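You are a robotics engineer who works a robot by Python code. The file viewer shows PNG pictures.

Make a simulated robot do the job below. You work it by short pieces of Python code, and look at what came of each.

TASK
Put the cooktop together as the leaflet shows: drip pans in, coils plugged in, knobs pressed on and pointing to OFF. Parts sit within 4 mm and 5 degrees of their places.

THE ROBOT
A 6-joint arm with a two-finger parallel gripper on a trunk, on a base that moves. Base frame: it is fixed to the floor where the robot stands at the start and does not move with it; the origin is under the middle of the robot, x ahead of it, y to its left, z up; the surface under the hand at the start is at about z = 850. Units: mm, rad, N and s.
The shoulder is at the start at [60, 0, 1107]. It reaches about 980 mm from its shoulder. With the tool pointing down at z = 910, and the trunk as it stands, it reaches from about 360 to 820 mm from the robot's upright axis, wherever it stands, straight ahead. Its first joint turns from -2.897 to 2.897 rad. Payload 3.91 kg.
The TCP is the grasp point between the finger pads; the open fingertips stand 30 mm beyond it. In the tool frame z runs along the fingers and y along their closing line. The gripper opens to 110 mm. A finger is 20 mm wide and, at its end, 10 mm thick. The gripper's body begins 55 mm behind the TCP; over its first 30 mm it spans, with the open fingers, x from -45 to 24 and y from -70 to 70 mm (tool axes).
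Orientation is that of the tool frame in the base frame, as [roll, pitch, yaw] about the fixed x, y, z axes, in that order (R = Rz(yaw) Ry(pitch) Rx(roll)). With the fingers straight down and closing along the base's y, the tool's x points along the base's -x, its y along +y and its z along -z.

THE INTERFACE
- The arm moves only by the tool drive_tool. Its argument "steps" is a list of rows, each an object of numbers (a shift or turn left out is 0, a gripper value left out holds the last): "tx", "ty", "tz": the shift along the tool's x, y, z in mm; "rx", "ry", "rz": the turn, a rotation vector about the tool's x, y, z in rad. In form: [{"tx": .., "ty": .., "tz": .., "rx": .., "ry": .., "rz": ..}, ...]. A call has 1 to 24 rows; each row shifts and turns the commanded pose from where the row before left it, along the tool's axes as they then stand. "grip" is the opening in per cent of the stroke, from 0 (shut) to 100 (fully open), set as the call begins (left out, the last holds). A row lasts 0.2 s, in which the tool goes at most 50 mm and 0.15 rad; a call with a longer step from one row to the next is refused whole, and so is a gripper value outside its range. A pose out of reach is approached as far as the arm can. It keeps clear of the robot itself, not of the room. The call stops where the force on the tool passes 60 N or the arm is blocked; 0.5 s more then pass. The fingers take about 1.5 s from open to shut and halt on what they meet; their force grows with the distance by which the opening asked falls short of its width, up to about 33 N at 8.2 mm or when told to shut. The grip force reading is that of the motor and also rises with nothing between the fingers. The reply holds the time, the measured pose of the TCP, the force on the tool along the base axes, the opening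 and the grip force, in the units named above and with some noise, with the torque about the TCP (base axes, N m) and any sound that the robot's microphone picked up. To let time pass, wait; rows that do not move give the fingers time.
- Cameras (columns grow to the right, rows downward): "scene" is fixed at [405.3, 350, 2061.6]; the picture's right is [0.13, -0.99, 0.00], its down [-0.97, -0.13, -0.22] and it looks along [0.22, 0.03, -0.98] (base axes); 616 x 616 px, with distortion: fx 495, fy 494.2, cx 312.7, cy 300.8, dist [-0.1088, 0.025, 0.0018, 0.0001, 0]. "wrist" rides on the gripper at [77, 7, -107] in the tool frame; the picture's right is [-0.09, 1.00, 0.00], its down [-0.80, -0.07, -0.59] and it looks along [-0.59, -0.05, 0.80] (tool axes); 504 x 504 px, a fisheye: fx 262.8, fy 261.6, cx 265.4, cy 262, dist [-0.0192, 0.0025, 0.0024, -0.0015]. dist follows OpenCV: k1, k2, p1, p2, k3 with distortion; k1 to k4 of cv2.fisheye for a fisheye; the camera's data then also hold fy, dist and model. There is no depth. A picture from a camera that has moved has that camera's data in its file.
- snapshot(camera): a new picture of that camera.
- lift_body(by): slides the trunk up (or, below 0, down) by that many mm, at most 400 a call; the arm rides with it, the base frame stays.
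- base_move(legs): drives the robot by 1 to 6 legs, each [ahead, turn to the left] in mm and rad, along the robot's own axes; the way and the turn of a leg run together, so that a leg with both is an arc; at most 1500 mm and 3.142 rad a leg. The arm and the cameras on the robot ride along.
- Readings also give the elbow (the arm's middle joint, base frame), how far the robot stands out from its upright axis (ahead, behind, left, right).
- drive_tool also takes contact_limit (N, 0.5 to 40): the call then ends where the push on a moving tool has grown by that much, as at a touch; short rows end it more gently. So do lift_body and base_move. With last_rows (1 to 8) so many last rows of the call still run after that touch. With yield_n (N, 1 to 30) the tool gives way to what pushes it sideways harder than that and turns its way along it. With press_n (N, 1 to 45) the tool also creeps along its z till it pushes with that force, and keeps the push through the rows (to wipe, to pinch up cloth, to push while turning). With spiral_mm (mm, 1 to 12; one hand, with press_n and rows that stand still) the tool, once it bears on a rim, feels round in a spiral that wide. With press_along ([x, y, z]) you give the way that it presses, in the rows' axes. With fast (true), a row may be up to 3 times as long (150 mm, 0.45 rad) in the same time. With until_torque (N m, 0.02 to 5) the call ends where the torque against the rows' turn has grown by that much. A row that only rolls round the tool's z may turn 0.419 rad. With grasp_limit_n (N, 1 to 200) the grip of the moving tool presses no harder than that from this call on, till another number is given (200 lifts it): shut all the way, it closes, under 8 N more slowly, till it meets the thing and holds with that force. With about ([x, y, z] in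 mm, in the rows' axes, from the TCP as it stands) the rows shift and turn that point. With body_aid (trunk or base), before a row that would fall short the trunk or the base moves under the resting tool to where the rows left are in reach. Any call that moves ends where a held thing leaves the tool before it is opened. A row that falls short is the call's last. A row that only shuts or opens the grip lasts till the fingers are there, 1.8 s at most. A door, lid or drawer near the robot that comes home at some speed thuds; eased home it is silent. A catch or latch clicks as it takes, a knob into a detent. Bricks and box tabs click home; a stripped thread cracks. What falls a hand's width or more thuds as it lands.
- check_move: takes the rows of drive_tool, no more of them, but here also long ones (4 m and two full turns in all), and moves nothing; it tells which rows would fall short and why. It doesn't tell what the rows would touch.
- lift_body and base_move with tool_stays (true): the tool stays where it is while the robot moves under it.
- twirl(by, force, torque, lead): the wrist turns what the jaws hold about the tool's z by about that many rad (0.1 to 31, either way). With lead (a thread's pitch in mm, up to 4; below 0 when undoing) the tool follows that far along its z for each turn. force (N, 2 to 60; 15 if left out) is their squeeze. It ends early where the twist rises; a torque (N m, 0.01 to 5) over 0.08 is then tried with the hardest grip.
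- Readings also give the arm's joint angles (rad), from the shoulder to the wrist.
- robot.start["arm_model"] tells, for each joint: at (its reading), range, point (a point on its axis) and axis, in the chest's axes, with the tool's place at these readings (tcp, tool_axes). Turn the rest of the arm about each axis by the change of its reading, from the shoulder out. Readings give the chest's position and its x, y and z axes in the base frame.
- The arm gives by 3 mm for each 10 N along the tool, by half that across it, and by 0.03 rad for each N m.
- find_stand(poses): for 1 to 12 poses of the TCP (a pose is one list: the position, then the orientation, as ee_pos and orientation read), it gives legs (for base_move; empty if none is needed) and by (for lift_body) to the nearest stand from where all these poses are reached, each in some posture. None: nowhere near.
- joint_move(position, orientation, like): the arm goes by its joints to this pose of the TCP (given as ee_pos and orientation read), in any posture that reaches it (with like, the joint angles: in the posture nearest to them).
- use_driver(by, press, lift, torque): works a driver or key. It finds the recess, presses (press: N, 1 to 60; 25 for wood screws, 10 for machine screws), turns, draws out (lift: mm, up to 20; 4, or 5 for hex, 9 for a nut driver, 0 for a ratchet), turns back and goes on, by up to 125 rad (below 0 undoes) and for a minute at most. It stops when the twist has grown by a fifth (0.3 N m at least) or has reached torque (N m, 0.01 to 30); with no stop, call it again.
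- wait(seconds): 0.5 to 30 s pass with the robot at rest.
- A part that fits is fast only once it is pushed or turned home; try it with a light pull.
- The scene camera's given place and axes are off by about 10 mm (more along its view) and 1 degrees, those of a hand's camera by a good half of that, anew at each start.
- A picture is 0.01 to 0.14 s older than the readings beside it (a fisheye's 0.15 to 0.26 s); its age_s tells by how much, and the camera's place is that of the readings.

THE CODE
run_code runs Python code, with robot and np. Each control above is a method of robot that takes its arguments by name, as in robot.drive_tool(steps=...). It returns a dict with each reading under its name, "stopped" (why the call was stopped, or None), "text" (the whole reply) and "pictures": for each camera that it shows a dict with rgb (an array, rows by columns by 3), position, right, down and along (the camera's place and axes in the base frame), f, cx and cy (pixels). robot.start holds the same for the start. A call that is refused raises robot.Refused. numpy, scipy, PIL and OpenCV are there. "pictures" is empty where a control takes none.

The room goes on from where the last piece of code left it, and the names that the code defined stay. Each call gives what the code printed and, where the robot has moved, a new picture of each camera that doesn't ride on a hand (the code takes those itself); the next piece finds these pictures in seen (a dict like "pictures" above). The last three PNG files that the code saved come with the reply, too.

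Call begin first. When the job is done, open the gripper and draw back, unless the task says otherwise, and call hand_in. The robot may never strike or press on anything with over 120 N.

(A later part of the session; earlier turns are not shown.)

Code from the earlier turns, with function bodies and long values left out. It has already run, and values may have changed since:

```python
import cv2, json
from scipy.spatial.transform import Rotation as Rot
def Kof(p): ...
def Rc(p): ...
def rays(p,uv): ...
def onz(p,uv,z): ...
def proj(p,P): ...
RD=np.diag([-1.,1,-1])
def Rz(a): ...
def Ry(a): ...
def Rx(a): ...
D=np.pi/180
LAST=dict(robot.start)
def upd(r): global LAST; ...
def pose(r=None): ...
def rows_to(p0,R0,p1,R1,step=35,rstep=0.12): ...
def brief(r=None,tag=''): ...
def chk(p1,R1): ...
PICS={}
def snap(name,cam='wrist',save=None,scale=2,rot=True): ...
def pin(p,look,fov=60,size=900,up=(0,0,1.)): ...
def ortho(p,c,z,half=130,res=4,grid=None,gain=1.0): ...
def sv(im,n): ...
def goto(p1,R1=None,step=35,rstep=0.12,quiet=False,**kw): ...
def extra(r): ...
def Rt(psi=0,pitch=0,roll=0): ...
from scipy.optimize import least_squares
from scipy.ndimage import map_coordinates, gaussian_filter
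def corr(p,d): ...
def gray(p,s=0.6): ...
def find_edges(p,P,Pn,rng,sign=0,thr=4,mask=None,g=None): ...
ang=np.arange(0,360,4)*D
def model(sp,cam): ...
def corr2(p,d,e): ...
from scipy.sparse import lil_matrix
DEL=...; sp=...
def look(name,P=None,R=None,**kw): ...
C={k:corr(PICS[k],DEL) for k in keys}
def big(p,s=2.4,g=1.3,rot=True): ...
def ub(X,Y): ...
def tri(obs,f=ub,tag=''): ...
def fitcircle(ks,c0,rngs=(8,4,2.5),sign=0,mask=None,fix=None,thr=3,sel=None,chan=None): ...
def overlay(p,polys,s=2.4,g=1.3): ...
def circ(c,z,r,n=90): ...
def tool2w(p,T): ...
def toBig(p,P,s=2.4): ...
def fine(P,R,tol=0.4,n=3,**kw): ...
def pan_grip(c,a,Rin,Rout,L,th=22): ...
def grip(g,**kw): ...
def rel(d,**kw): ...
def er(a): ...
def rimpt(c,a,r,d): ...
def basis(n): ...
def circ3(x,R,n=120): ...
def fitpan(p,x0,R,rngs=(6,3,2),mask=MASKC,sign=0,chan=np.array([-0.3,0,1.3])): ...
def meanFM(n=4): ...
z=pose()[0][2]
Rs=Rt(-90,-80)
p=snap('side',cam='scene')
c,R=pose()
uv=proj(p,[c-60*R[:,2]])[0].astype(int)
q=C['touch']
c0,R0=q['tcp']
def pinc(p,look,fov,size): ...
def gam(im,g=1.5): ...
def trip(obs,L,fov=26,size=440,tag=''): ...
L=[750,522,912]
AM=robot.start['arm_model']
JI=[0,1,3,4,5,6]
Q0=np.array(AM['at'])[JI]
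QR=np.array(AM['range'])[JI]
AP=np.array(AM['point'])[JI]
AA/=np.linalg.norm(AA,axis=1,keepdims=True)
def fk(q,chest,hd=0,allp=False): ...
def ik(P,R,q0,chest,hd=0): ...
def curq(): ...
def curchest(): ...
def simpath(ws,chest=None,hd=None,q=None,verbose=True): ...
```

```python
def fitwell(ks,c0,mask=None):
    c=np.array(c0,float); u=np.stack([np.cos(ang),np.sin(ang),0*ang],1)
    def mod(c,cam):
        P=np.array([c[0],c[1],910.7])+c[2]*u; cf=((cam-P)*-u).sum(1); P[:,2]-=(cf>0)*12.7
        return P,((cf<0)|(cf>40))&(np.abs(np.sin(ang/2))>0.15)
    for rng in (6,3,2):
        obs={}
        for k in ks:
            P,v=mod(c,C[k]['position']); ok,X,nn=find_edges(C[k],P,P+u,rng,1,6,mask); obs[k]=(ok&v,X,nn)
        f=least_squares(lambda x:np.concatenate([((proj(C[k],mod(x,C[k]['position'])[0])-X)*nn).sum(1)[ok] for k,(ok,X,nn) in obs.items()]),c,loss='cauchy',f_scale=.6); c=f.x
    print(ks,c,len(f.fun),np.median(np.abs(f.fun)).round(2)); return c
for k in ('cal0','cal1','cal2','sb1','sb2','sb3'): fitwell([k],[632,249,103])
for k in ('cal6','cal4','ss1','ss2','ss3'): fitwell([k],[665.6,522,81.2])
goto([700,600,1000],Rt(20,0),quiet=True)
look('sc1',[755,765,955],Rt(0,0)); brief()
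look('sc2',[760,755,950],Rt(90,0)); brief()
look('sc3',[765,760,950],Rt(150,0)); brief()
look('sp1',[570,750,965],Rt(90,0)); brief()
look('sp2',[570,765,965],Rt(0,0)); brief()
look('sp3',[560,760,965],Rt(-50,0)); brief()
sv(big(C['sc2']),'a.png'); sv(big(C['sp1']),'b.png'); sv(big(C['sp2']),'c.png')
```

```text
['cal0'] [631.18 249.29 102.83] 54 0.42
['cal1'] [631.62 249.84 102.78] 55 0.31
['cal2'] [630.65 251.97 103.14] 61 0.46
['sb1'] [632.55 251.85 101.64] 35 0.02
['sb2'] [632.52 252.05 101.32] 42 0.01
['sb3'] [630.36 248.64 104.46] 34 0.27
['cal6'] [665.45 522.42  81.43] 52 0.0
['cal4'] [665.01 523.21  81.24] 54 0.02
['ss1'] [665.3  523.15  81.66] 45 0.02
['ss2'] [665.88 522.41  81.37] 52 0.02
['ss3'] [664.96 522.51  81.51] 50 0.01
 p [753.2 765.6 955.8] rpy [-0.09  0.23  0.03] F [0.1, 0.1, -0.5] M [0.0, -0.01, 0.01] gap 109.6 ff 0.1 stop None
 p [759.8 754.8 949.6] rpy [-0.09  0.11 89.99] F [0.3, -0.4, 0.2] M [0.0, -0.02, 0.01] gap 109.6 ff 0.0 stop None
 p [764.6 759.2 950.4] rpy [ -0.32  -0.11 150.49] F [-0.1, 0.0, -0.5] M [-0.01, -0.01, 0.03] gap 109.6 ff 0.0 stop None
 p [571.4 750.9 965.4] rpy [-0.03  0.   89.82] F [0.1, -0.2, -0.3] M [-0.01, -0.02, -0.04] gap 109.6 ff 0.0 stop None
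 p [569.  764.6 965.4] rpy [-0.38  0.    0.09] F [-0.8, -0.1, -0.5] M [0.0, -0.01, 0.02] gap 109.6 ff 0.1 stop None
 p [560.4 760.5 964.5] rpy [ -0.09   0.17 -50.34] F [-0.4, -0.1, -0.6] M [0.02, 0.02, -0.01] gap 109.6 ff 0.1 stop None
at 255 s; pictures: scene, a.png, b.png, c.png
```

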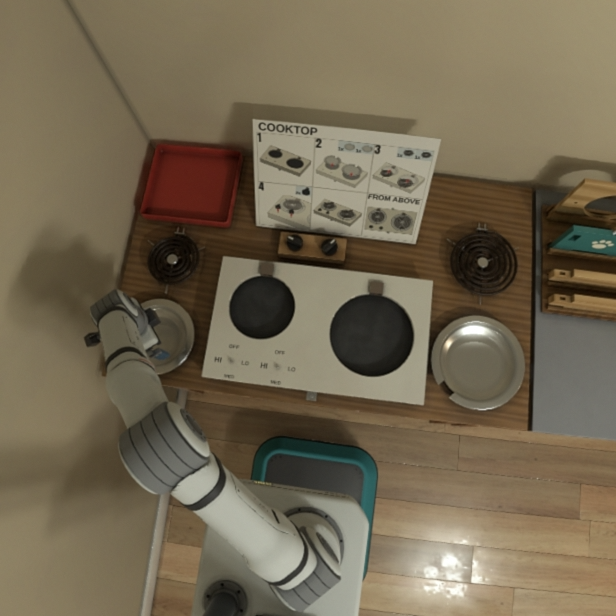

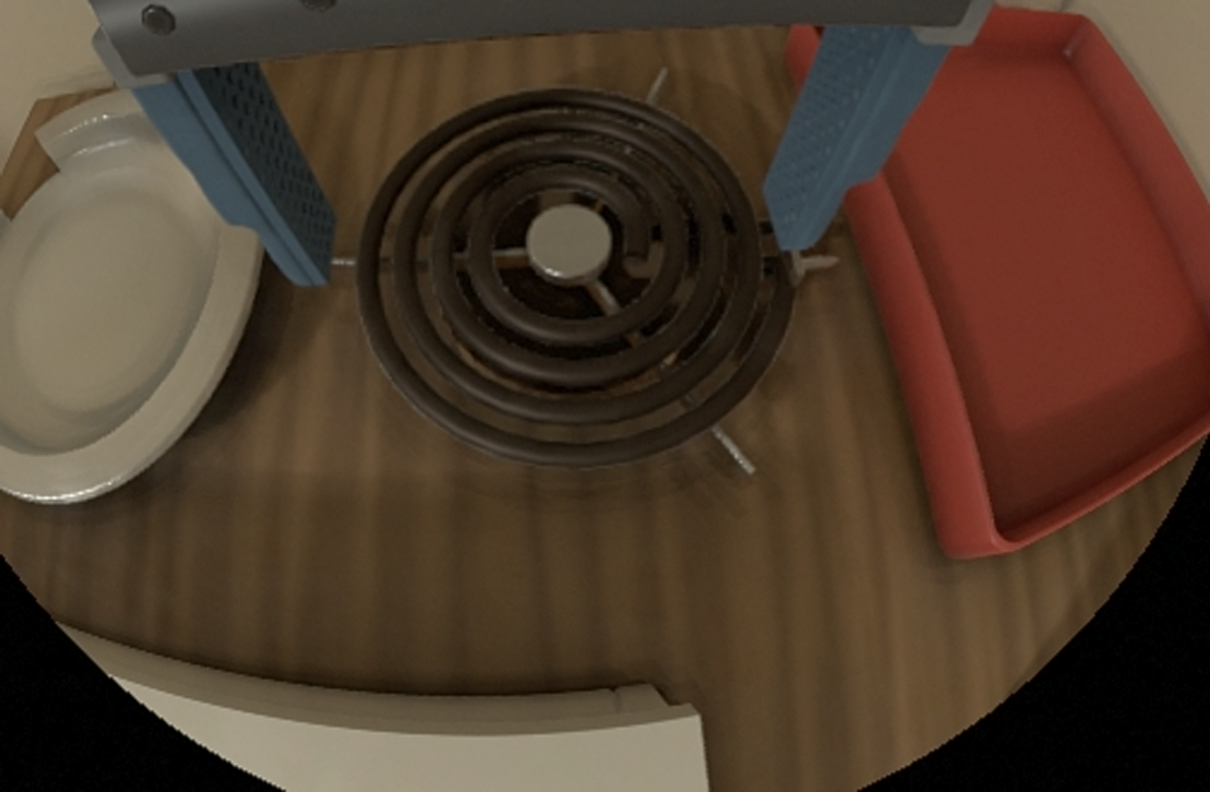

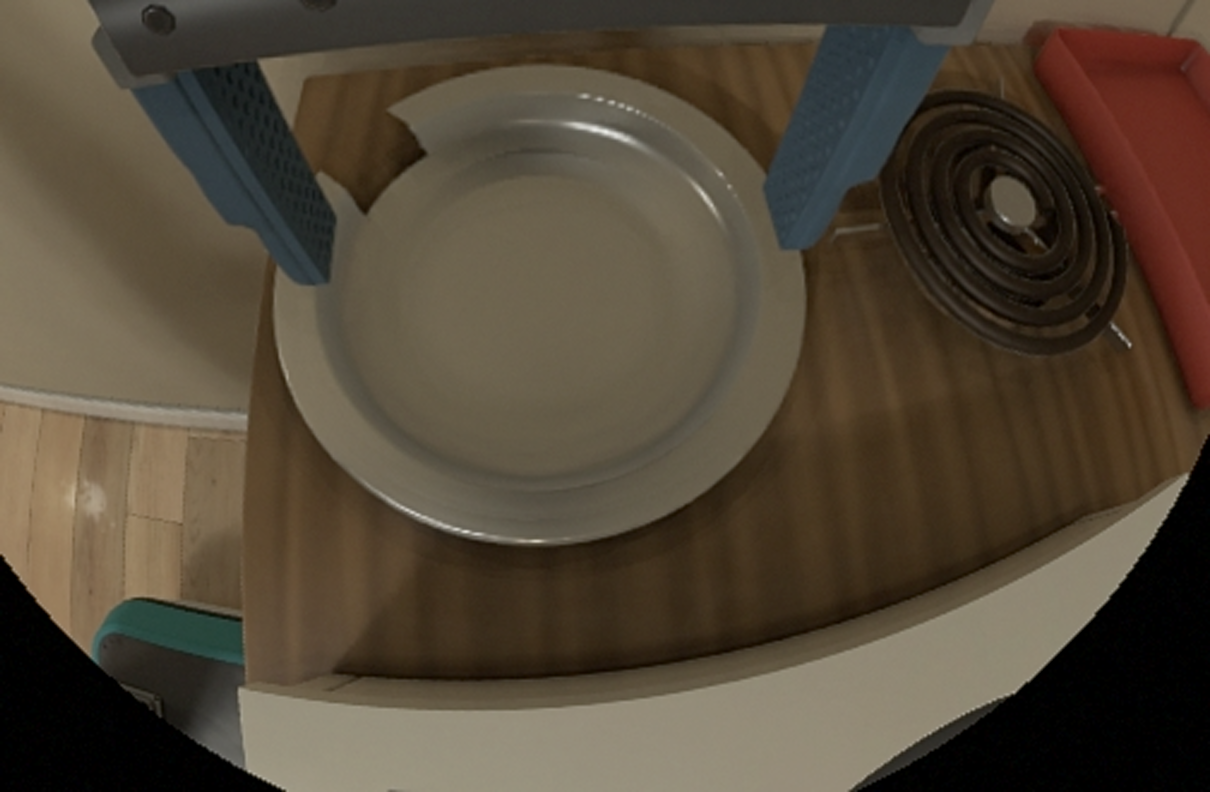

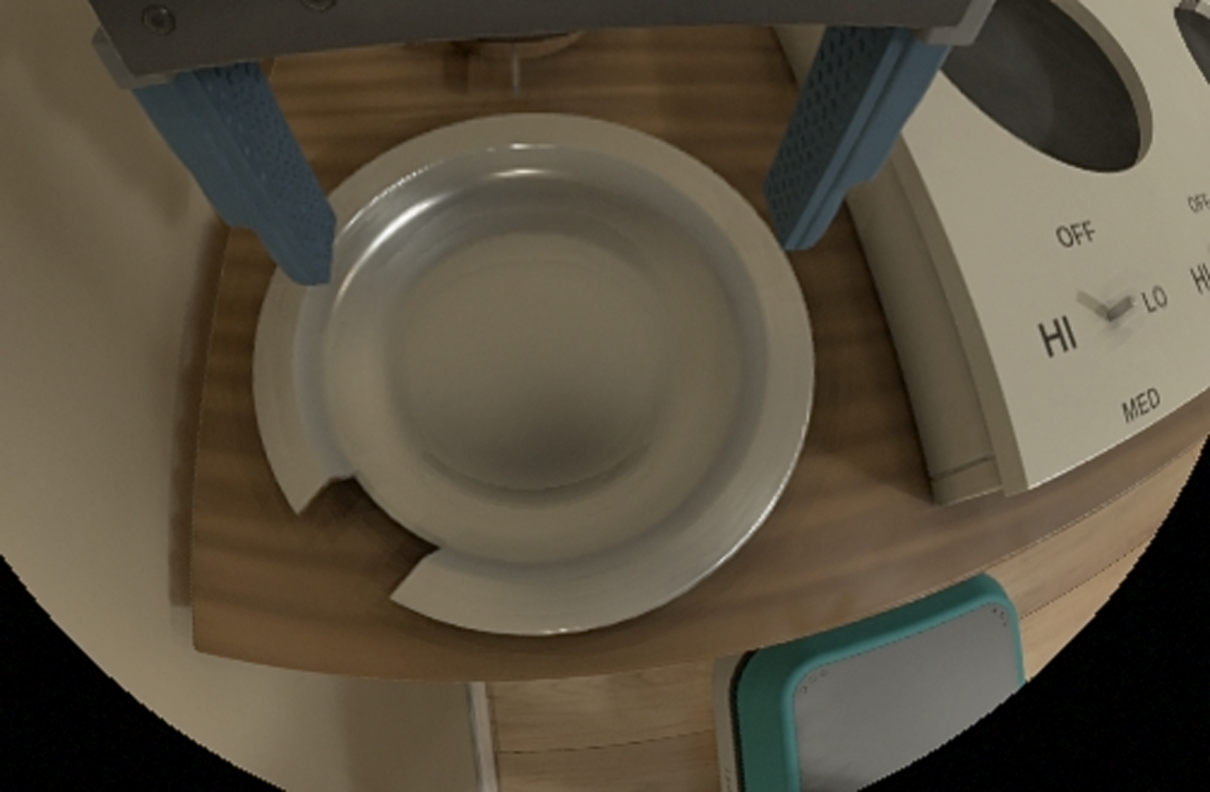

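```python
smp=fitcircle(['sp1','sp2','sp3'],[557,772,880,93],rngs=(14,8,4,2),sign=-1,chan=np.array([-0.3,0,1.3]))
def az(P,c): d=np.array(P)[:2]-np.array(c)[:2]; return np.arctan2(d[1],d[0])/D
for k,pts in (('sp2',[(298,514),(390,598)]),('sp1',[(387,110),(319,172)])):
    Q=onz(C[k],[ub(*u) for u in pts],smp[2]); print(Q,[az(q,smp) for q in Q],np.linalg.norm(Q[0]-Q[1]))
print('wall/table',onz(C['sp2'],[ub(194,648),ub(172,603),ub(200,300)],850))
print('grey',tri(dict(bp1=(978,648),bp6=(1028,284))),tri(dict(bp1=(955,650),bp6=(1020,294))))
sv(overlay(C['cal0'],[circ([632,251.7],910.7,101.5),circ([632,251.7],898,101.5)]),'a.png')
sv(overlay(C['cal2'],[circ([632,251.7],910.7,101.5),circ([632,251.7],898,101.5)]),'b.png')
sv(overlay(C['sp2'],[circ(smp,smp[2],smp[3]),circ(smp,smp[2],smp[3]-16)]),'c.png')
```

```text
circle [565.17 774.93 878.19  94.76] n 284 med 0.27
[[505.97 849.29 878.19]
 [480.83 820.16 878.19]] [np.float64(128.5225014290376), np.float64(151.79678214216696)] 38.48241668605442
[[507.56 849.53 878.19]
 [481.98 819.56 878.19]] [np.float64(127.67634795783007), np.float64(151.78954509843993)] 39.405709070986696
wall/table [[449.39 904.72 850.  ]
 [465.74 914.41 850.  ]
 [594.1  914.98 850.  ]]
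 [ 457.73 -165.89  849.87] res [1.67 1.67]
 [ 465.44 -147.33  860.39] res [1.41 1.41]
grey [ 457.73 -165.89  849.87] [ 465.44 -147.33  860.39]
at 255 s; pictures: a.png, b.png, c.png
```

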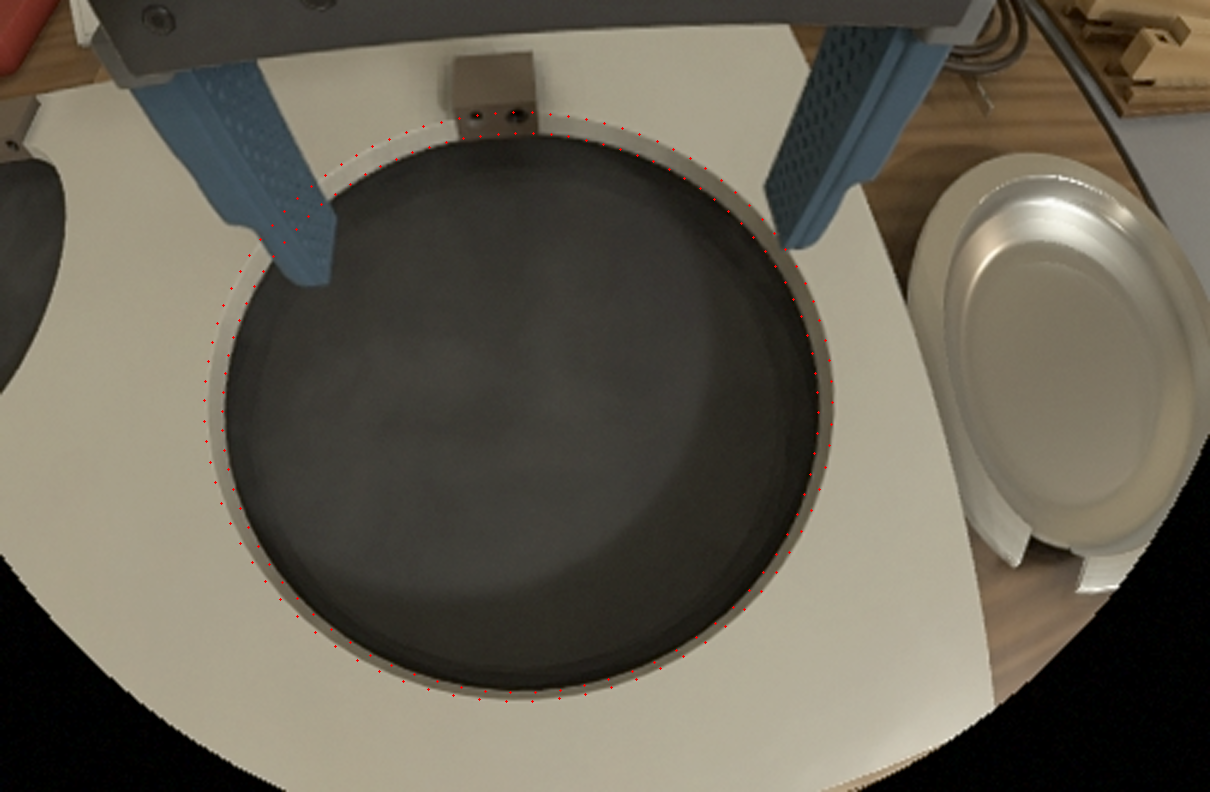

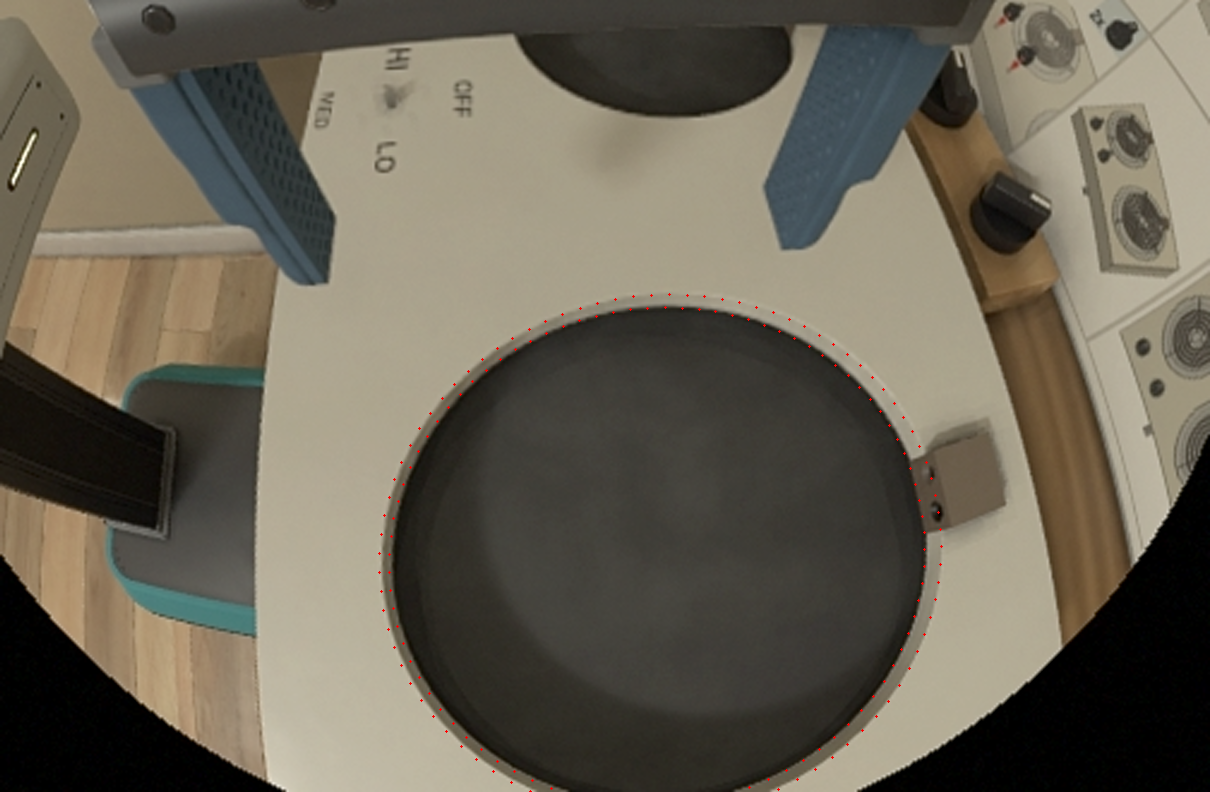

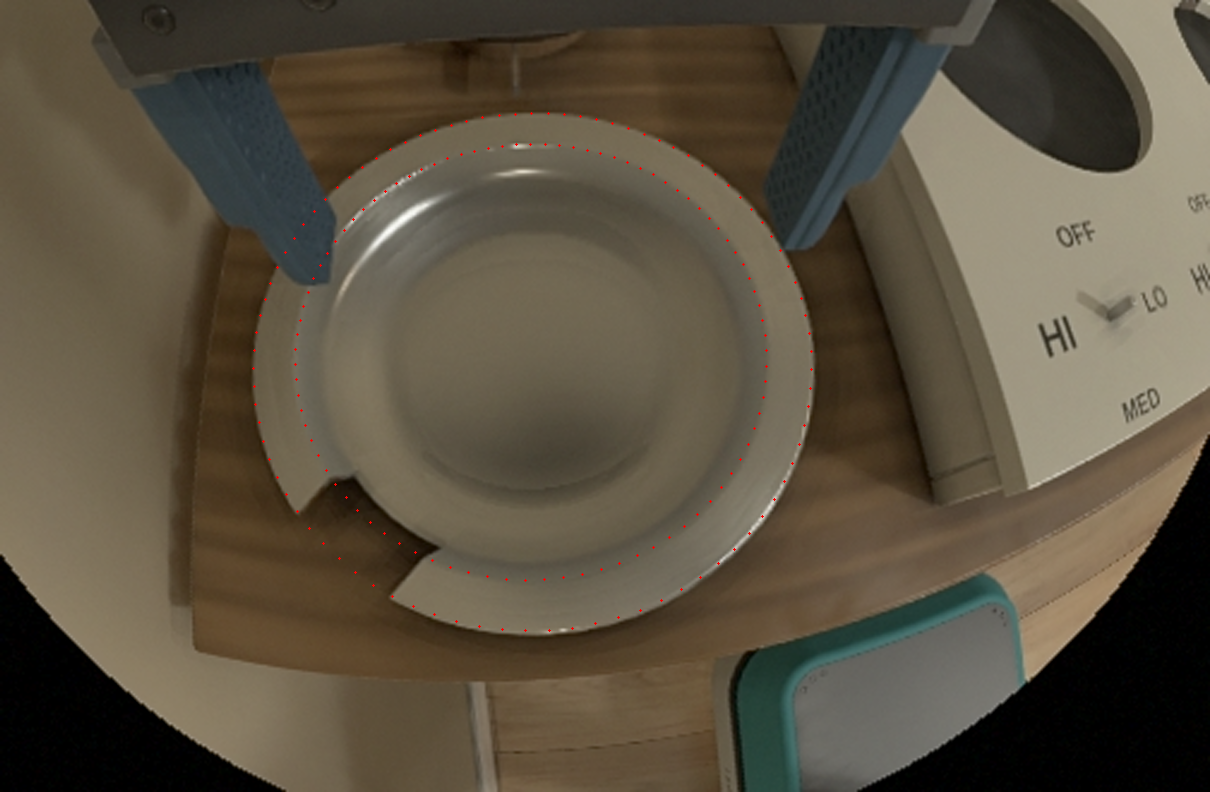

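```python
keys=['cal%d'%i for i in range(15)]+['sb1','sb2','sb3','ss1','ss2','ss3']
G={k:gray(PICS[k]) for k in keys}
sp[2:5]=[632,251.7,101.5]; sp[0]=910.7; sp[1]=12.7
E=np.zeros((len(keys),6))
def findsub(q,P,Pn,rng,g):
    ok,X,nn=find_edges(q,P,Pn,rng,+1,8,g=g)
    # sub-sample refinement by centroid of gradient
    s=np.arange(-1.5,1.51,.25); Y=X[:,None,:]+s[None,:,None]*nn[:,None,:]
    v=map_coordinates(g,[Y[...,1]+.5*nn[:,None,1],Y[...,0]+.5*nn[:,None,0]],order=1)-map_coordinates(g,[Y[...,1]-.5*nn[:,None,1],Y[...,0]-.5*nn[:,None,0]],order=1)
    w_=np.maximum(v-0.6*v.max(1,keepdims=True),0)+1e-9
    return ok,X+((w_*s).sum(1)/w_.sum(1))[:,None]*nn,nn
for it,rng in enumerate((3,2.5,2,2)):
    obs=[]
    for k,e in zip(keys,E):
        q=corr2(PICS[k],DEL,e); o=[]
        for j,(P,Pn,val) in enumerate(model(sp,q['position'])):
            ok,X,nn=findsub(q,P,Pn,rng,G[k])
            if j<2:
                u=(Pn-P); cosf=((q['position']-P)*-u).sum(1); val=val&((cosf<-5)|(cosf>45))
                Yi=X-2.5*nn; val=val&(map_coordinates(G[k],[Yi[:,1],Yi[:,0]],order=1)<55)
            o.append((ok&val,X,nn))
        obs.append(o)
    def res(x,split=False):
        out=[]
        for k,o,e in zip(keys,obs,x[19:].reshape(-1,6)):
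            q=corr2(PICS[k],x[:6],e); rr=[]
            for (P,_,_),(ok,X,nn) in zip(model(x[6:19],q['position']),o):
                rr.append(((proj(q,P)-X)*nn).sum(1)[ok])
            out.append(np.concatenate(rr+[e[:3]/0.5,e[3:]/1.5]))
        return out if split else np.concatenate(out)
    x0=np.r_[DEL,sp,E.ravel()]
    L=[len(r) for r in res(x0,True)]; Sp=lil_matrix((sum(L),len(x0))); Sp[:,:19]=1; a=0
    for i,l in enumerate(L): Sp[a:a+l,19+6*i:25+6*i]=1; a+=l
    f=least_squares(res,x0,loss='soft_l1',f_scale=0.5,jac_sparsity=Sp,max_nfev=20,x_scale='jac',tr_options=dict(atol=1e-10,btol=1e-10))
    DEL=f.x[:6]; sp=f.x[6:19]; E=f.x[19:].reshape(-1,6)
    print(it,DEL,sp,len(f.fun),np.median(np.abs(f.fun)))
for i,(r,e) in enumerate(zip(res(f.x,True),E)): print(keys[i],round(float(np.sqrt(np.mean(r**2))),2),e)
C={k:corr(PICS[k],DEL) for k in C}
p=C['touch']; print(toBig(p,tool2w(p,[(10,6.35,30),(10,-6.35,30)])),'seen (525,274),(588,268)')
p=C['bp5']; print(toBig(p,tool2w(p,[(10,55,30),(10,-55,30),(-10,55,30),(-10,-55,30)])),'seen (329,283),(783,250),(336,218),(764,187)')
```

```text
0 [-3.52 -0.61  3.04 -4.87 -5.26 -3.53] [910.54  12.05 632.18 251.72 101.1  665.42 522.44  81.07 481.18 781.4  116.63 637.34   6.72] 3075 0.08842198494851364
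1 [-3.54 -0.61  3.05 -4.82 -5.2  -3.52] [910.52  12.   632.21 251.74 101.05 665.4  522.43  81.06 481.14 781.41 116.63 637.34   6.7 ] 3122 0.08667002771126056
2 [-3.54 -0.62  3.04 -4.84 -5.23 -3.51] [910.51  12.   632.21 251.74 101.05 665.4  522.44  81.06 481.13 781.42 116.62 637.35   6.68] 3160 0.08654256189575424
3 [-3.54 -0.62  3.04 -4.84 -5.23 -3.51] [910.51  12.   632.21 251.74 101.05 665.4  522.44  81.06 481.13 781.42 116.62 637.35   6.68] 3159 0.08701700503975099
cal0 0.21 [ 0.1   0.82  0.2   0.43 -0.   -0.16]
cal1 0.14 [ 0.13  0.32 -0.17 -0.04  0.1   0.83]
cal2 0.22 [-0.83 -0.55 -0.41 -0.87  0.44  0.3 ]
cal3 0.15 [ 0.39  0.01 -0.03  0.89 -0.95 -0.11]
cal4 0.21 [ 0.46 -0.75  0.05 -0.6  -0.22  0.3 ]
cal5 0.29 [-0.95  0.87 -0.21  0.74  1.88  0.3 ]
cal6 0.16 [ 0.27  0.28 -0.1  -1.04 -0.17  0.39]
cal7 0.2 [-0.14  0.08  0.55 -0.89  0.27  0.62]
cal8 0.16 [ 0.08 -0.28 -0.36 -0.11  0.23 -1.18]
cal9 0.16 [ 0.3   0.39  0.23  0.29 -0.26 -0.09]
cal10 0.21 [-0.38 -0.49  0.27 -0.2   0.4  -0.  ]
cal11 0.27 [-0.87  0.17  1.12  0.52  0.2   0.3 ]
cal12 0.22 [ 0.8  -0.63  0.26 -0.46 -0.3  -0.04]
cal13 0.14 [-0.29 -0.15  0.01 -0.02  0.1  -0.25]
cal14 0.12 [ 0.08 -0.01 -0.03 -0.31 -0.25  0.21]
sb1 0.16 [-0.36  0.1  -0.07 -0.11  0.18 -0.12]
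sb2 0.16 [-0.19 -0.3   0.19  0.24 -0.22 -0.2 ]
sb3 0.26 [ 0.4   0.92 -0.54  0.77 -1.2  -0.36]
ss1 0.18 [ 0.02 -0.44 -0.13 -0.13 -0.84  0.17]
ss2 0.2 [-0.35 -0.12 -0.    1.51 -0.1  -0.3 ]
ss3 0.13 [ 0.21  0.15 -0.08  0.87 -0.32 -0.29]
[[527.03 275.8 ]
 [580.39 271.88]] seen (525,274),(588,268)
[[328.1  287.26]
 [772.52 255.14]
 [336.22 218.48]
 [753.68 189.54]] seen (329,283),(783,250),(336,218),(764,187)
at 255 s; pictures: none, as the robot has not moved
```

```python
smp=fitcircle(['sp1','sp2','sp3'],smp,rngs=(3,2),sign=-1,chan=np.array([-0.3,0,1.3]))
bp0=fitcircle(['bp6','bp7','bp8'],[598,-15,879.6,114.5],rngs=(3,2),sign=-1,chan=np.array([-0.3,0,1.3]))
WB=np.array([632.2,251.7,910.5]); WS=np.array([665.4,522.4,910.5]); YAW=0.38
ez=np.array([0,0,1.])
def grip3(c,a,R,beta=31,s=25,g=10.5,flip=True):
    e=er(a); tz=-np.cos(beta*D)*e-np.sin(beta*D)*ez; lo=np.sin(beta*D)*e-np.cos(beta*D)*ez
    ty=-lo if flip else lo
    P=np.array(c[:3],float)+R*e-2*ez-lo*g/2+tz*(s-30)
    return P,np.stack([np.cross(ty,tz),ty,tz],1)
def sols(P,R,chest,hd=0):
    out=[]
    a=np.arctan2(P[1]-chest[1],P[0]-chest[0]-60)
    for j5 in (-2,-1,1,2):
        for j6 in (-1,1):
            for j7 in (-2,0,2):
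                q,e=ik(P,R,np.array([-a,0.6,1.8,j5,j6,j7]),chest,hd)
                q=(q+np.pi)%(2*np.pi)-np.pi
                if e<1 and q[2]>0 and abs(q[0])<2 and not any(np.abs(q-o).max()<0.05 for o in out): out.append(q)
    return out
for chest in (np.array([91,345,1106.]),np.array([0,345,1106.]),np.array([-60,345,1106.])):
  for flip in (True,False):
    ws=[grip3([601,-16,880],230,114.5,flip=flip),grip3([601,-16,1000],230,114.5,flip=flip),grip3([620,100,1000],180,114.5,flip=flip),grip3([632,200,1000],135,114.5,flip=flip),grip3([632,252,1000],90,114.5,flip=flip),grip3([632,252,930],90,114.5,flip=flip)]
    for q in sols(*ws[0],chest):
        print('chest',chest,'flip',flip,q); simpath(ws[1:],chest,0,q)
```

```text
in 0.49 sing 1.44 err 0.0 wrist [ 413. -240. 1111.]
[ 503.92  100.   1005.08] q [ 0.94  0.38  2.54 -1.07 -0.91  1.8 ] margin 0.03 sing 0.91 err 0.0 wrist [ 328.  100. 1111.]
[ 549.92  282.08 1005.08] q [-0.22  0.36  2.6   1.11 -0.94  1.38] margin -0.17 sing 0.91 err 0.0 wrist [ 426.  406. 1111.]
[ 632.    368.08 1005.08] q [-0.39  0.68  1.86  2.19 -1.33  1.  ] margin 0.06 sing 0.95 err 0.0 wrist [ 632.  544. 1111.]
[632.   368.08 935.08] q [-0.39  0.82  1.85  2.16 -1.26  1.11] margin 0.69 sing 1.26 err 0.0 wrist [ 632.  544. 1041.]
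chest [  91.  345. 1106.] flip True [ 1.15  1.11  1.34  0.9   1.41 -0.95]
[ 526.38 -104.92 1005.08] q [ 1.15  0.9   1.39  0.88  1.51 -0.82] margin 0.49 sing 1.43 err 0.0 wrist [ 413. -240. 1111.]
[ 503.92  100.   1005.08] q [ 0.94  0.38  2.54  2.07  0.91 -1.34] margin 0.03 sing 0.91 err 0.0 wrist [ 328.  100. 1111.]
[ 549.92  282.08 1005.08] q [-0.22  0.36  2.6   4.25  0.94 -1.77] margin -1.39 sing 0.91 err 0.0 wrist [ 426.  406. 1111.]
[ 632.    368.08 1005.08] q [-0.39  0.68  1.86  5.33  1.33 -2.14] margin -2.47 sing 0.95 err 0.0 wrist [ 632.  544. 1111.]
[632.   368.08 935.08] q [-0.39  0.82  1.85  5.3   1.26 -2.03] margin -2.45 sing 1.26 err 0.0 wrist [ 632.  544. 1041.]
chest [  91.  345. 1106.] flip False [ 1.15  1.11  1.34 -2.24 -1.41 -0.95]
[ 526.38 -104.92 1005.08] q [ 1.15  0.9   1.39 -2.26 -1.51 -0.82] margin 0.49 sing 1.43 err 0.0 wrist [ 413. -240. 1111.]
[ 503.92  100.   1005.08] q [ 0.94  0.38  2.54 -1.07 -0.91 -1.34] margin 0.03 sing 0.91 err 0.0 wrist [ 328.  100. 1111.]
[ 549.92  282.08 1005.08] q [-0.22  0.36  2.6   1.11 -0.94 -1.77] margin -0.17 sing 0.91 err 0.0 wrist [ 426.  406. 1111.]
[ 632.    368.08 1005.08] q [-0.39  0.68  1.86  2.19 -1.33 -2.14] margin 0.06 sing 0.95 err 0.0 wrist [ 632.  544. 1111.]
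[632.   368.08 935.08] q [-0.39  0.82  1.85  2.16 -1.26 -2.03] margin 0.69 sing 1.26 err 0.0 wrist [ 632.  544. 1041.]
chest [  91.  345. 1106.] flip False [1.15 1.11 1.34 0.9  1.41 2.19]
[ 526.38 -104.92 1005.08] q [1.15 0.9  1.39 0.88 1.51 2.32] margin 0.49 sing 1.44 err 0.0 wrist [ 413. -240. 1111.]
[ 503.92  100.   1005.08] q [0.94 0.38 2.54 2.07 0.91 1.8 ] margin 0.03 sing 0.91 err 0.0 wrist [ 328.  100. 1111.]
[ 549.92  282.08 1005.08] q [-0.22  0.36  2.6   4.25  0.94  1.38] margin -1.39 sing 0.91 err 0.0 wrist [ 426.  406. 1111.]
[ 632.    368.08 1005.08] q [-0.39  0.68  1.86  5.33  1.33  1.  ] margin -2.47 sing 0.95 err 0.0 wrist [ 632.  544. 1111.]
[632.   368.08 935.08] q [-0.39  0.82  1.85  5.3   1.26  1.11] margin -2.45 sing 1.26 err 0.0 wrist [ 632.  544. 1041.]
chest [   0.  345. 1106.] flip True [ 1.03  1.2   1.12 -2.18 -1.42  2.35]
[ 526.38 -104.92 1005.08] q [ 1.03  1.    1.17 -2.19 -1.51  2.47] margin 0.50 sing 1.44 err 0.0 wrist [ 413. -240. 1111.]
[ 503.92  100.   1005.08] q [ 0.74  0.45  2.36 -0.93 -0.81  1.87] margin 0.20 sing 0.81 err 0.0 wrist [ 328.  100. 1111.]
[ 549.92  282.08 1005.08] q [-0.17  0.46  2.34  1.17 -0.86  1.21] margin 0.07 sing 0.78 err 0.0 wrist [ 426.  406. 1111.]
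[ 632.    368.08 1005.08] q [-0.33  0.83  1.54  2.18 -1.4   0.84] margin 0.32 sing 0.90 err 0.0 wrist [ 632.  544. 1111.]
[632.   368.08 935.08] q [-0.33  0.95  1.53  2.16 -1.34  0.93] margin 0.64 sing 1.34 err 0.0 wrist [ 632.  544. 1041.]
chest [   0.  345. 1106.] flip True [ 1.03  1.2   1.12  0.96  1.42 -0.8 ]
[ 526.38 -104.92 1005.08] q [ 1.03  1.    1.17  0.95  1.51 -0.68] margin 0.50 sing 1.44 err 0.0 wrist [ 413. -240. 1111.]
[ 503.92  100.   1005.08] q [ 0.74  0.45  2.36  2.22  0.81 -1.27] margin 0.20 sing 0.81 err 0.0 wrist [ 328.  100. 1111.]
[ 549.92  282.08 1005.08] q [-0.17  0.46  2.34  4.31  0.86 -1.94] margin -1.45 sing 0.78 err 0.0 wrist [ 426.  406. 1111.]
[ 632.    368.08 1005.08] q [-0.33  0.83  1.54  5.32  1.4  -2.31] margin -2.46 sing 0.90 err 0.0 wrist [ 632.  544. 1111.]
[632.   368.08 935.08] q [-0.33  0.95  1.53  5.3   1.34 -2.21] margin -2.45 sing 1.34 err 0.0 wrist [ 632.  544. 1041.]
chest [   0.  345. 1106.] flip False [ 1.03  1.2   1.12 -2.18 -1.42 -0.79]
[ 526.38 -104.92 1005.08] q [ 1.03  1.    1.17 -2.19 -1.51 -0.68] margin 0.50 sing 1.44 err 0.0 wrist [ 413. -240. 1111.]
[ 503.92  100.   1005.08] q [ 0.74  0.45  2.36 -0.93 -0.81 -1.27] margin 0.20 sing 0.81 err 0.0 wrist [ 328.  100. 1111.]
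[ 549.92  282.08 1005.08] q [-0.17  0.46  2.34  1.17 -0.86 -1.93] margin 0.07 sing 0.78 err 0.0 wrist [ 426.  406. 1111.]
[ 632.    368.08 1005.08] q [-0.33  0.83  1.54  2.18 -1.4  -2.3 ] margin 0.32 sing 0.90 err 0.0 wrist [ 632.  544. 1111.]
[632.   368.08 935.08] q [-0.33  0.95  1.53  2.16 -1.34 -2.21] margin 0.64 sing 1.34 err 0.0 wrist [ 632.  544. 1041.]
chest [   0.  345. 1106.] flip False [1.03 1.2  1.12 0.96 1.42 2.35]
[ 526.38 -104.92 1005.08] q [1.03 1.   1.17 0.95 1.51 2.47] margin 0.50 sing 1.44 err 0.0 wrist [ 413. -240. 1111.]
[ 503.92  100.   1005.08] q [0.74 0.45 2.36 2.22 0.81 1.87] margin 0.20 sing 0.81 err 0.0 wrist [ 328.  100. 1111.]
[ 549.92  282.08 1005.08] q [-0.17  0.46  2.34  4.31  0.86  1.21] margin -1.45 sing 0.78 err 0.0 wrist [ 426.  406. 1111.]
[ 632.    368.08 1005.08] q [-0.33  0.83  1.54  5.32  1.4   0.84] margin -2.46 sing 0.90 err 0.0 wrist [ 632.  544. 1111.]
[632.   368.08 935.08] q [-0.33  0.95  1.53  5.3   1.34  0.93] margin -2.45 sing 1.34 err 0.0 wrist [ 632.  544. 1041.]
chest [ -60.  345. 1106.] flip True [ 0.96  1.3   0.91 -2.15 -1.44  2.48]
[ 526.38 -104.92 1005.08] q [ 0.96  1.1   0.97 -2.16 -1.51  2.59] margin 0.41 sing 1.46 err 0.0 wrist [ 413. -240. 1111.]
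[ 503.92  100.   1005.08] q [ 0.64  0.51  2.22 -0.87 -0.73  1.93] margin 0.34 sing 0.73 err 0.0 wrist [ 328.  100. 1111.]
[ 549.92  282.08 1005.08] q [-0.14  0.54  2.16  1.23 -0.82  1.08] margin 0.23 sing 0.69 err 0.0 wrist [ 426.  406. 1111.]
[ 632.    368.08 1005.08] q [-0.3   0.95  1.28  2.18 -1.46  0.71] margin 0.50 sing 0.87 err 0.0 wrist [ 632.  544. 1111.]
[632.   368.08 935.08] q [-0.3   1.06  1.27  2.16 -1.4   0.79] margin 0.58 sing 1.40 err 0.0 wrist [ 632.  544. 1041.]
chest [ -60.  345. 1106.] flip True [ 0.96  1.3   0.91  0.99  1.44 -0.67]
[ 526.38 -104.92 1005.08] q [ 0.95  1.1   0.97  0.98  1.51 -0.55] margin 0.49 sing 1.46 err 0.0 wrist [ 413. -240. 1111.]
[ 503.92  100.   1005.08] q [ 0.64  0.51  2.22  2.27  0.73 -1.21] margin 0.34 sing 0.73 err 0.0 wrist [ 328.  100. 1111.]
[ 549.92  282.08 1005.08] q [-0.14  0.54  2.16  4.37  0.82 -2.06] margin -1.51 sing 0.69 err 0.0 wrist [ 426.  406. 1111.]
[ 632.    368.08 1005.08] q [-0.3   0.95  1.28  5.32  1.46 -2.43] margin -2.45 sing 0.87 err 0.0 wrist [ 632.  544. 1111.]
[632.   368.08 935.08] q [-0.3   1.06  1.27  5.31  1.4  -2.35] margin -2.45 sing 1.40 err 0.0 wrist [ 632.  544. 1041.]
chest [ -60.  345. 1106.] flip False [ 0.96  1.3   0.91 -2.15 -1.44 -0.66]
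[ 526.38 -104.92 1005.08] q [ 0.96  1.1   0.97 -2.16 -1.51 -0.55] margin 0.49 sing 1.46 err 0.0 wrist [ 413. -240. 1111.]
[ 503.92  100.   1005.08] q [ 0.64  0.51  2.22 -0.87 -0.73 -1.21] margin 0.34 sing 0.73 err 0.0 wrist [ 328.  100. 1111.]
[ 549.92  282.08 1005.08] q [-0.14  0.54  2.16  1.23 -0.82 -2.06] margin 0.23 sing 0.69 err 0.0 wrist [ 426.  406. 1111.]
[ 632.    368.08 1005.08] q [-0.3   0.95  1.28  2.18 -1.46 -2.43] margin 0.50 sing 0.87 err 0.0 wrist [ 632.  544. 1111.]
[632.   368.08 935.08] q [-0.3   1.06  1.27  2.16 -1.4  -2.35] margin 0.58 sing 1.40 err 0.0 wrist [ 632.  544. 1041.]
chest [ -60.  345. 1106.] flip False [0.96 1.3  0.91 0.99 1.44 2.48]
[ 526.38 -104.92 1005.08] q [0.95 1.1  0.97 0.98 1.51 2.59] margin 0.42 sing 1.46 err 0.0 wrist [ 413. -240. 1111.]
[ 503.92  100.   1005.08] q [0.64 0.51 2.22 2.27 0.73 1.93] margin 0.34 sing 0.73 err 0.0 wrist [ 328.  100. 1111.]
[ 549.92  282.08 1005.08] q [-0.14  0.54  2.16  4.37  0.82  1.08] margin -1.51 sing 0.69 err 0.0 wrist [ 426.  406. 1111.]
[ 632.    368.08 1005.08] q [-0.3   0.95  1.28  5.32  1.46  0.71] margin -2.45 sing 0.87 err 0.0 wrist [ 632.  544. 1111.]
[632.   368.08 935.08] q [-0.3   1.06  1.27  5.31  1.4   0.79] margin -2.45 sing 1.40 err 0.0 wrist [ 632.  544. 1041.]
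at 255 s; pictures: none, as the robot has not moved
```

```python
goto([560,700,1080],Rt(0),quiet=True)
goto([620,350,1080],Rt(0),quiet=True)
r=upd(robot.base_move(legs=[[-100,0]])); print(r['text'])
look('w1',[650,250,1000],Rt(0)); fitwell(['w1'],[632.2,251.7,101])
look('bp9',[620,0,975],Rt(-45)); look('bp10',[615,-20,975],Rt(45)); look('bp11',[580,0,975],Rt(-135))
bp=fitcircle(['bp9','bp10','bp11'],[601,-16,880,114.5],rngs=(10,6,3,2),sign=-1,chan=np.array([-0.3,0,1.3]))
def polar(p,c,r0,r1,a0,a1,res=5,z=None):
    z=c[2] if z is None else z
    rr=np.arange(r1,r0,-1/res); aa=np.arange(a1,a0,-1/(res*2.))
    P=np.stack([c[0]+rr[:,None]*np.cos(aa*D),c[1]+rr[:,None]*np.sin(aa*D),np.full((len(rr),len(aa)),z)],-1)
    uv=proj(p,P.reshape(-1,3)).astype(np.float32).reshape(len(rr),len(aa),2)
    im=np.ascontiguousarray(gam(cv2.remap(p['rgb'],uv[...,0],uv[...,1],cv2.INTER_CUBIC),1.3))
    for a in range(int(np.ceil(a0)),int(a1)+1):
        u=int(round((a1-a)*res*2)); cv2.line(im,(u,0),(u,12 if a%5==0 else 5),(0,255,255),1)
        if a%5==0: cv2.putText(im,str(a),(u-10,26),0,0.4,(0,255,255),1)
    return im
sv(np.vstack([polar(C[k],bp,90,125,115,165,7) for k in ('bp9','bp10','bp11')]),'a.png')
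```

```text
time_s: 261.3
ee_pos: [518.2, 348.8, 1080.1]
orientation: [3.141, 0.005, -3.139]
force: [-0.3, -0.1, 0.3]
moment: [0.0, -0.04, 0.0]
finger_gap: 109.6
finger_force: 0.1
joint angles: [-0.014, 0.29, 0.0, 1.93, 0.0, 0.92, 0.007]
elbow: [202.0, 348.5, 1480.2]
trunk travel left (down, up): [-531.0, 79.0]
robot x, y, heading: [-9.7, 346.5, -0.006]
stands out: [573.0, 260.0, 263.0, 263.0]
chest position: [-8.7, 345.4, 1105.6]
chest axes: [[1.0, -0.0062, 0.0005], [0.0062, 1.0, 0.0], [-0.0005, 0.0, 1.0]]
['w1'] [632.79 250.93 100.93] 74 0.09
circle [602.57 -15.18 879.89 114.18] n 263 med 0.42
at 277 s; pictures: scene, a.png
```

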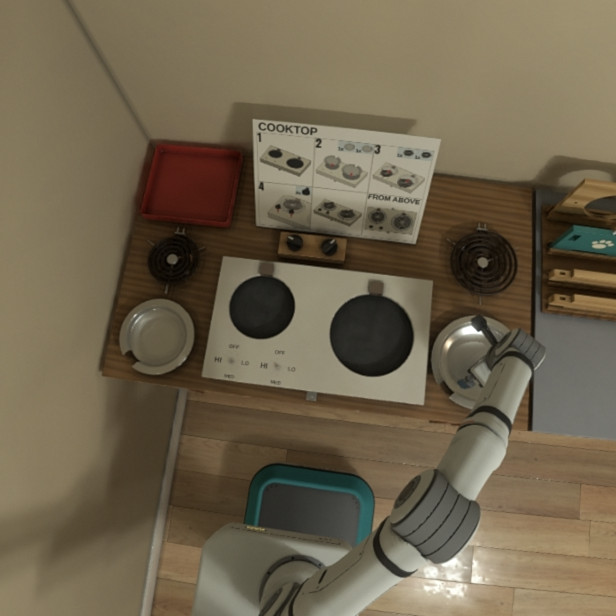

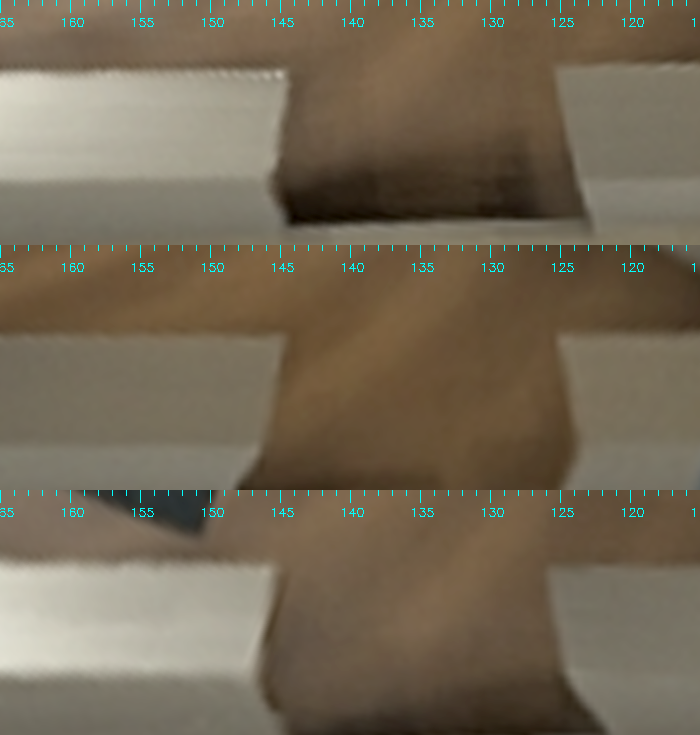

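```python
NB=135.1; aP=NB+90
Pg,Rg=grip3(bp,aP,114.4)
def eul(R): return [float(v) for v in Rot.from_matrix(R).as_euler('xyz')]
def q7(q): return [float(q[0]),float(q[1]),0.0,*map(float,q[2:])]
def jmove(P,R,q):
    r=upd(robot.joint_move(position=[float(v) for v in P],orientation=eul(R),like=q7(q))); ex=extra(r)
    if ex: print('  >>',ex)
    upd(robot.wait(seconds=0.5)); brief(tag='jm'); print(LAST['joint angles'])
goto([560,-40,1170],Rt(-20),quiet=True,grip=17)
Ph=Pg-40*Rg[:,2]+[0,0,240]
q,e=ik(Ph,Rg,np.array([1.03,1.0,1.12,-2.18,-1.42,2.35]),*curchest()); print(Ph,q,e)
simpath([(Pg-40*Rg[:,2],Rg),(Pg,Rg)],q=q)
jmove(Ph,Rg,q)
```

```text
[ 496.5  -121.62 1145.57] [ 1.07  0.81  1.15 -2.18 -1.61  2.66] 6.20788167102488e-13
[ 496.5  -121.62  905.57] q [ 1.07  1.14  1.19 -2.16 -1.39  2.35] margin 0.39 sing 1.39 err 0.0 wrist [ 372. -246. 1011.]
[520.7  -97.33 884.97] q [ 1.02  1.16  1.22 -2.12 -1.34  2.33] margin 0.64 sing 1.34 err 0.0 wrist [ 397. -222.  991.]
jm p [ 496.8 -123.  1145.3] rpy [ 59.05  -0.23 -44.9 ] F [-0.2, 1.1, 0.5] M [-0.02, 0.01, 0.02] gap 18.8 ff 0.0 stop None
[1.066, 0.808, 0.0, 1.148, -2.175, -1.602, 2.663]
at 286 s; pictures: scene
```

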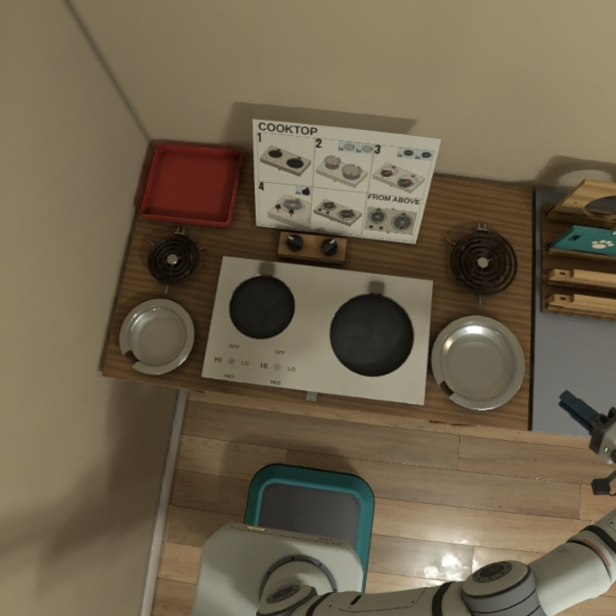

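```python
Pg=Pg+0.9*Rg[:,1]
goto(Pg-40*Rg[:,2]+[0,0,30],Rg)
fine(Pg-30*Rg[:,2],Rg,n=3,tol=0.7,step=6,contact_limit=4)
def side(p,fov=70,size=900,g=1.4):
    "view toward the fingertips, world-upright"
    c,R=p['tcp']; return gam(pin(p,c+25*R[:,2],fov,size),g)
p=look('g1'); sv(side(p),'a.png'); sv(overlay(p,[circ(bp,bp[2],bp[3]),circ(bp,bp[2],98)]),'b.png')
```

```text
p [ 496.  -118.7  936.4] rpy [ 58.88   0.06 -44.84] F [-0.1, 1.2, -0.4] M [0.01, 0.0, 0.02] gap 18.8 ff 0.0 stop None
fine p [ 502.4 -116.2  901.3] rpy [ 59.22   0.17 -44.84] F [0.4, -0.4, -0.5] M [-0.02, 0.0, 0.0] gap 18.8 ff 0.0 stop None
at 293 s; pictures: scene, a.png, b.png
```

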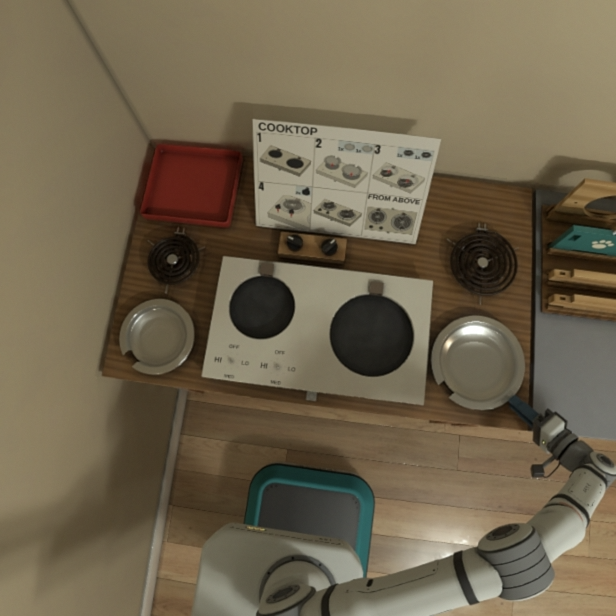

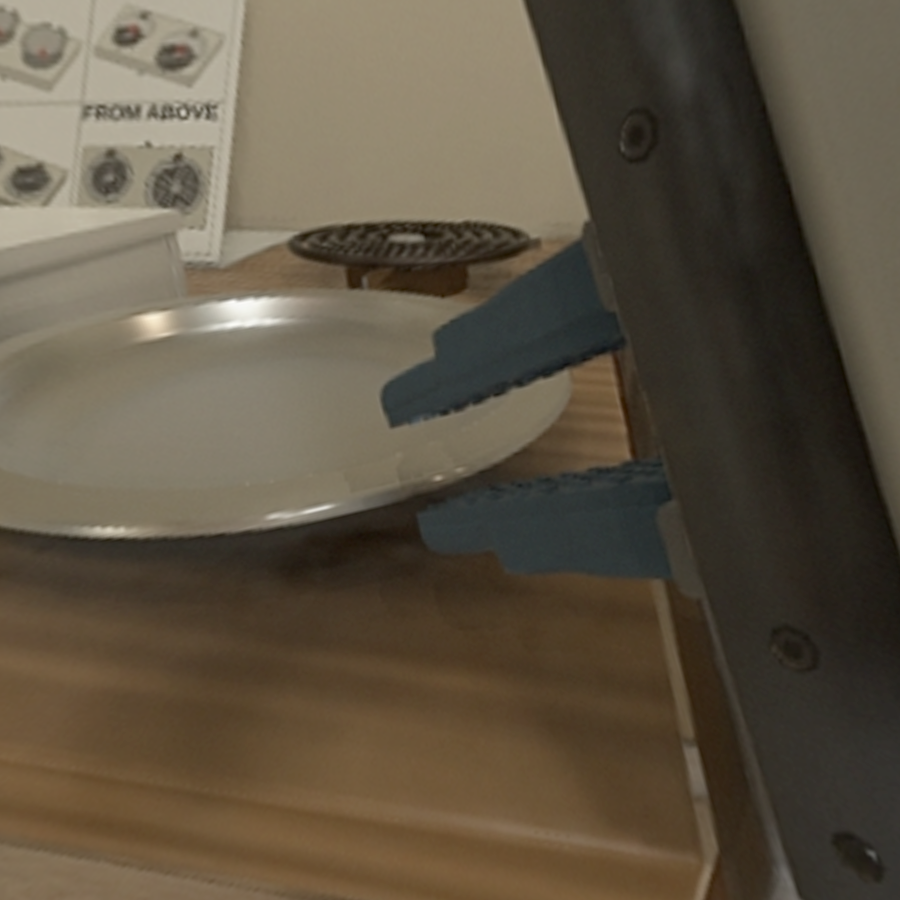

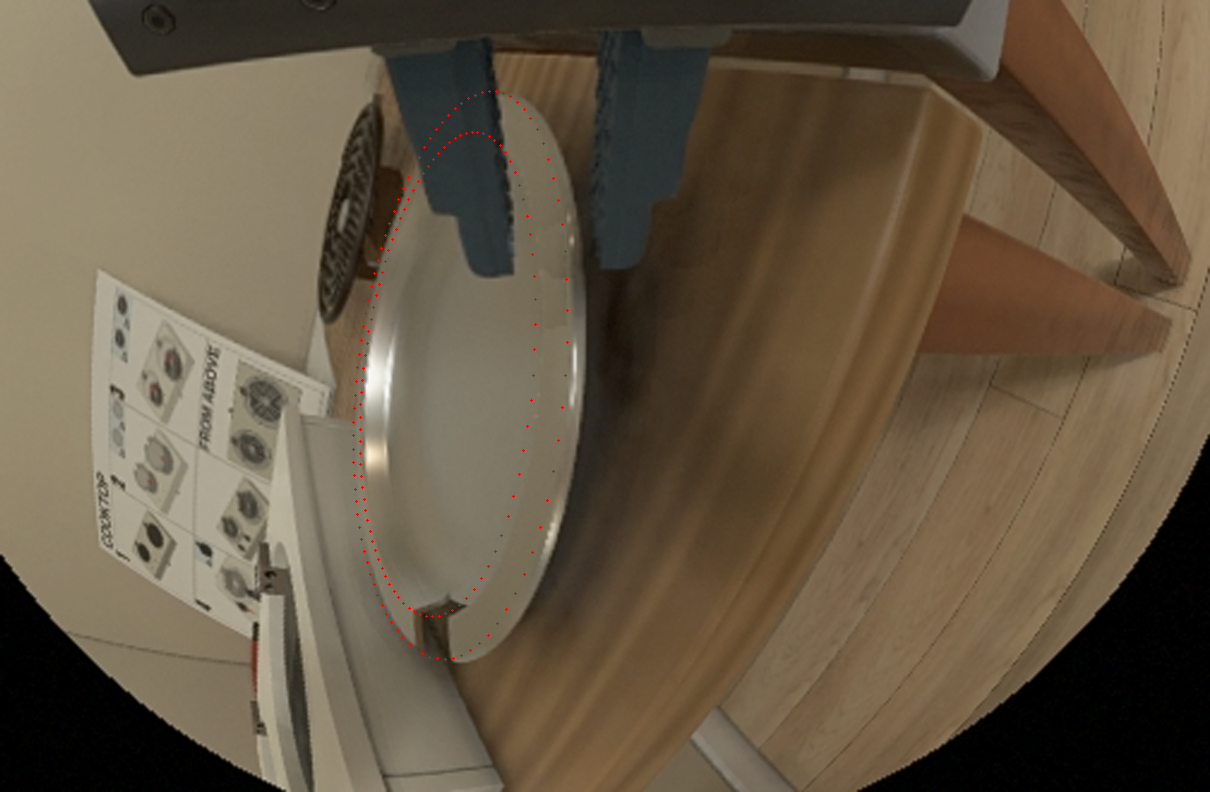

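```python
def seg(a,b,n=40): return np.linspace(np.array(a,float),np.array(b,float),n)
Rk=Rz(YAW*D); ck=np.array([630,380,0.])
def K(x,y,z=910.5): return Rk@(np.array([x,y,z])-ck)+ck
CT=[seg(K(481.1,116.8),K(781.3,116.8)),seg(K(481.1,116.8),K(481.1,637.2),60),seg(K(781.3,116.8),K(781.3,637.2),60),seg(K(481.1,637.2),K(781.3,637.2))]
def ovp(p,polys,L,fov=70,size=900,g=1.4):
    im=np.ascontiguousarray(gam(pin(p,L,fov,size),g)); a,rt,dn,f=pinc(p,L,fov,size)
    for P in polys:
        d=np.array(P).reshape(-1,3)-p['position']
        for v in d:
            if v@a>10: cv2.circle(im,(int(round(f*(v@rt)/(v@a)+size/2-.5)),int(round(f*(v@dn)/(v@a)+size/2-.5))),1,(255,0,0),-1)
    return im
sv(ovp(p,CT+[circ(bp,bp[2],bp[3]),circ(bp,bp[2],98),circ([857,-11],884,13,12)],[560,30,885],85,1300),'a.png')
```

```text
at 293 s; pictures: a.png
```

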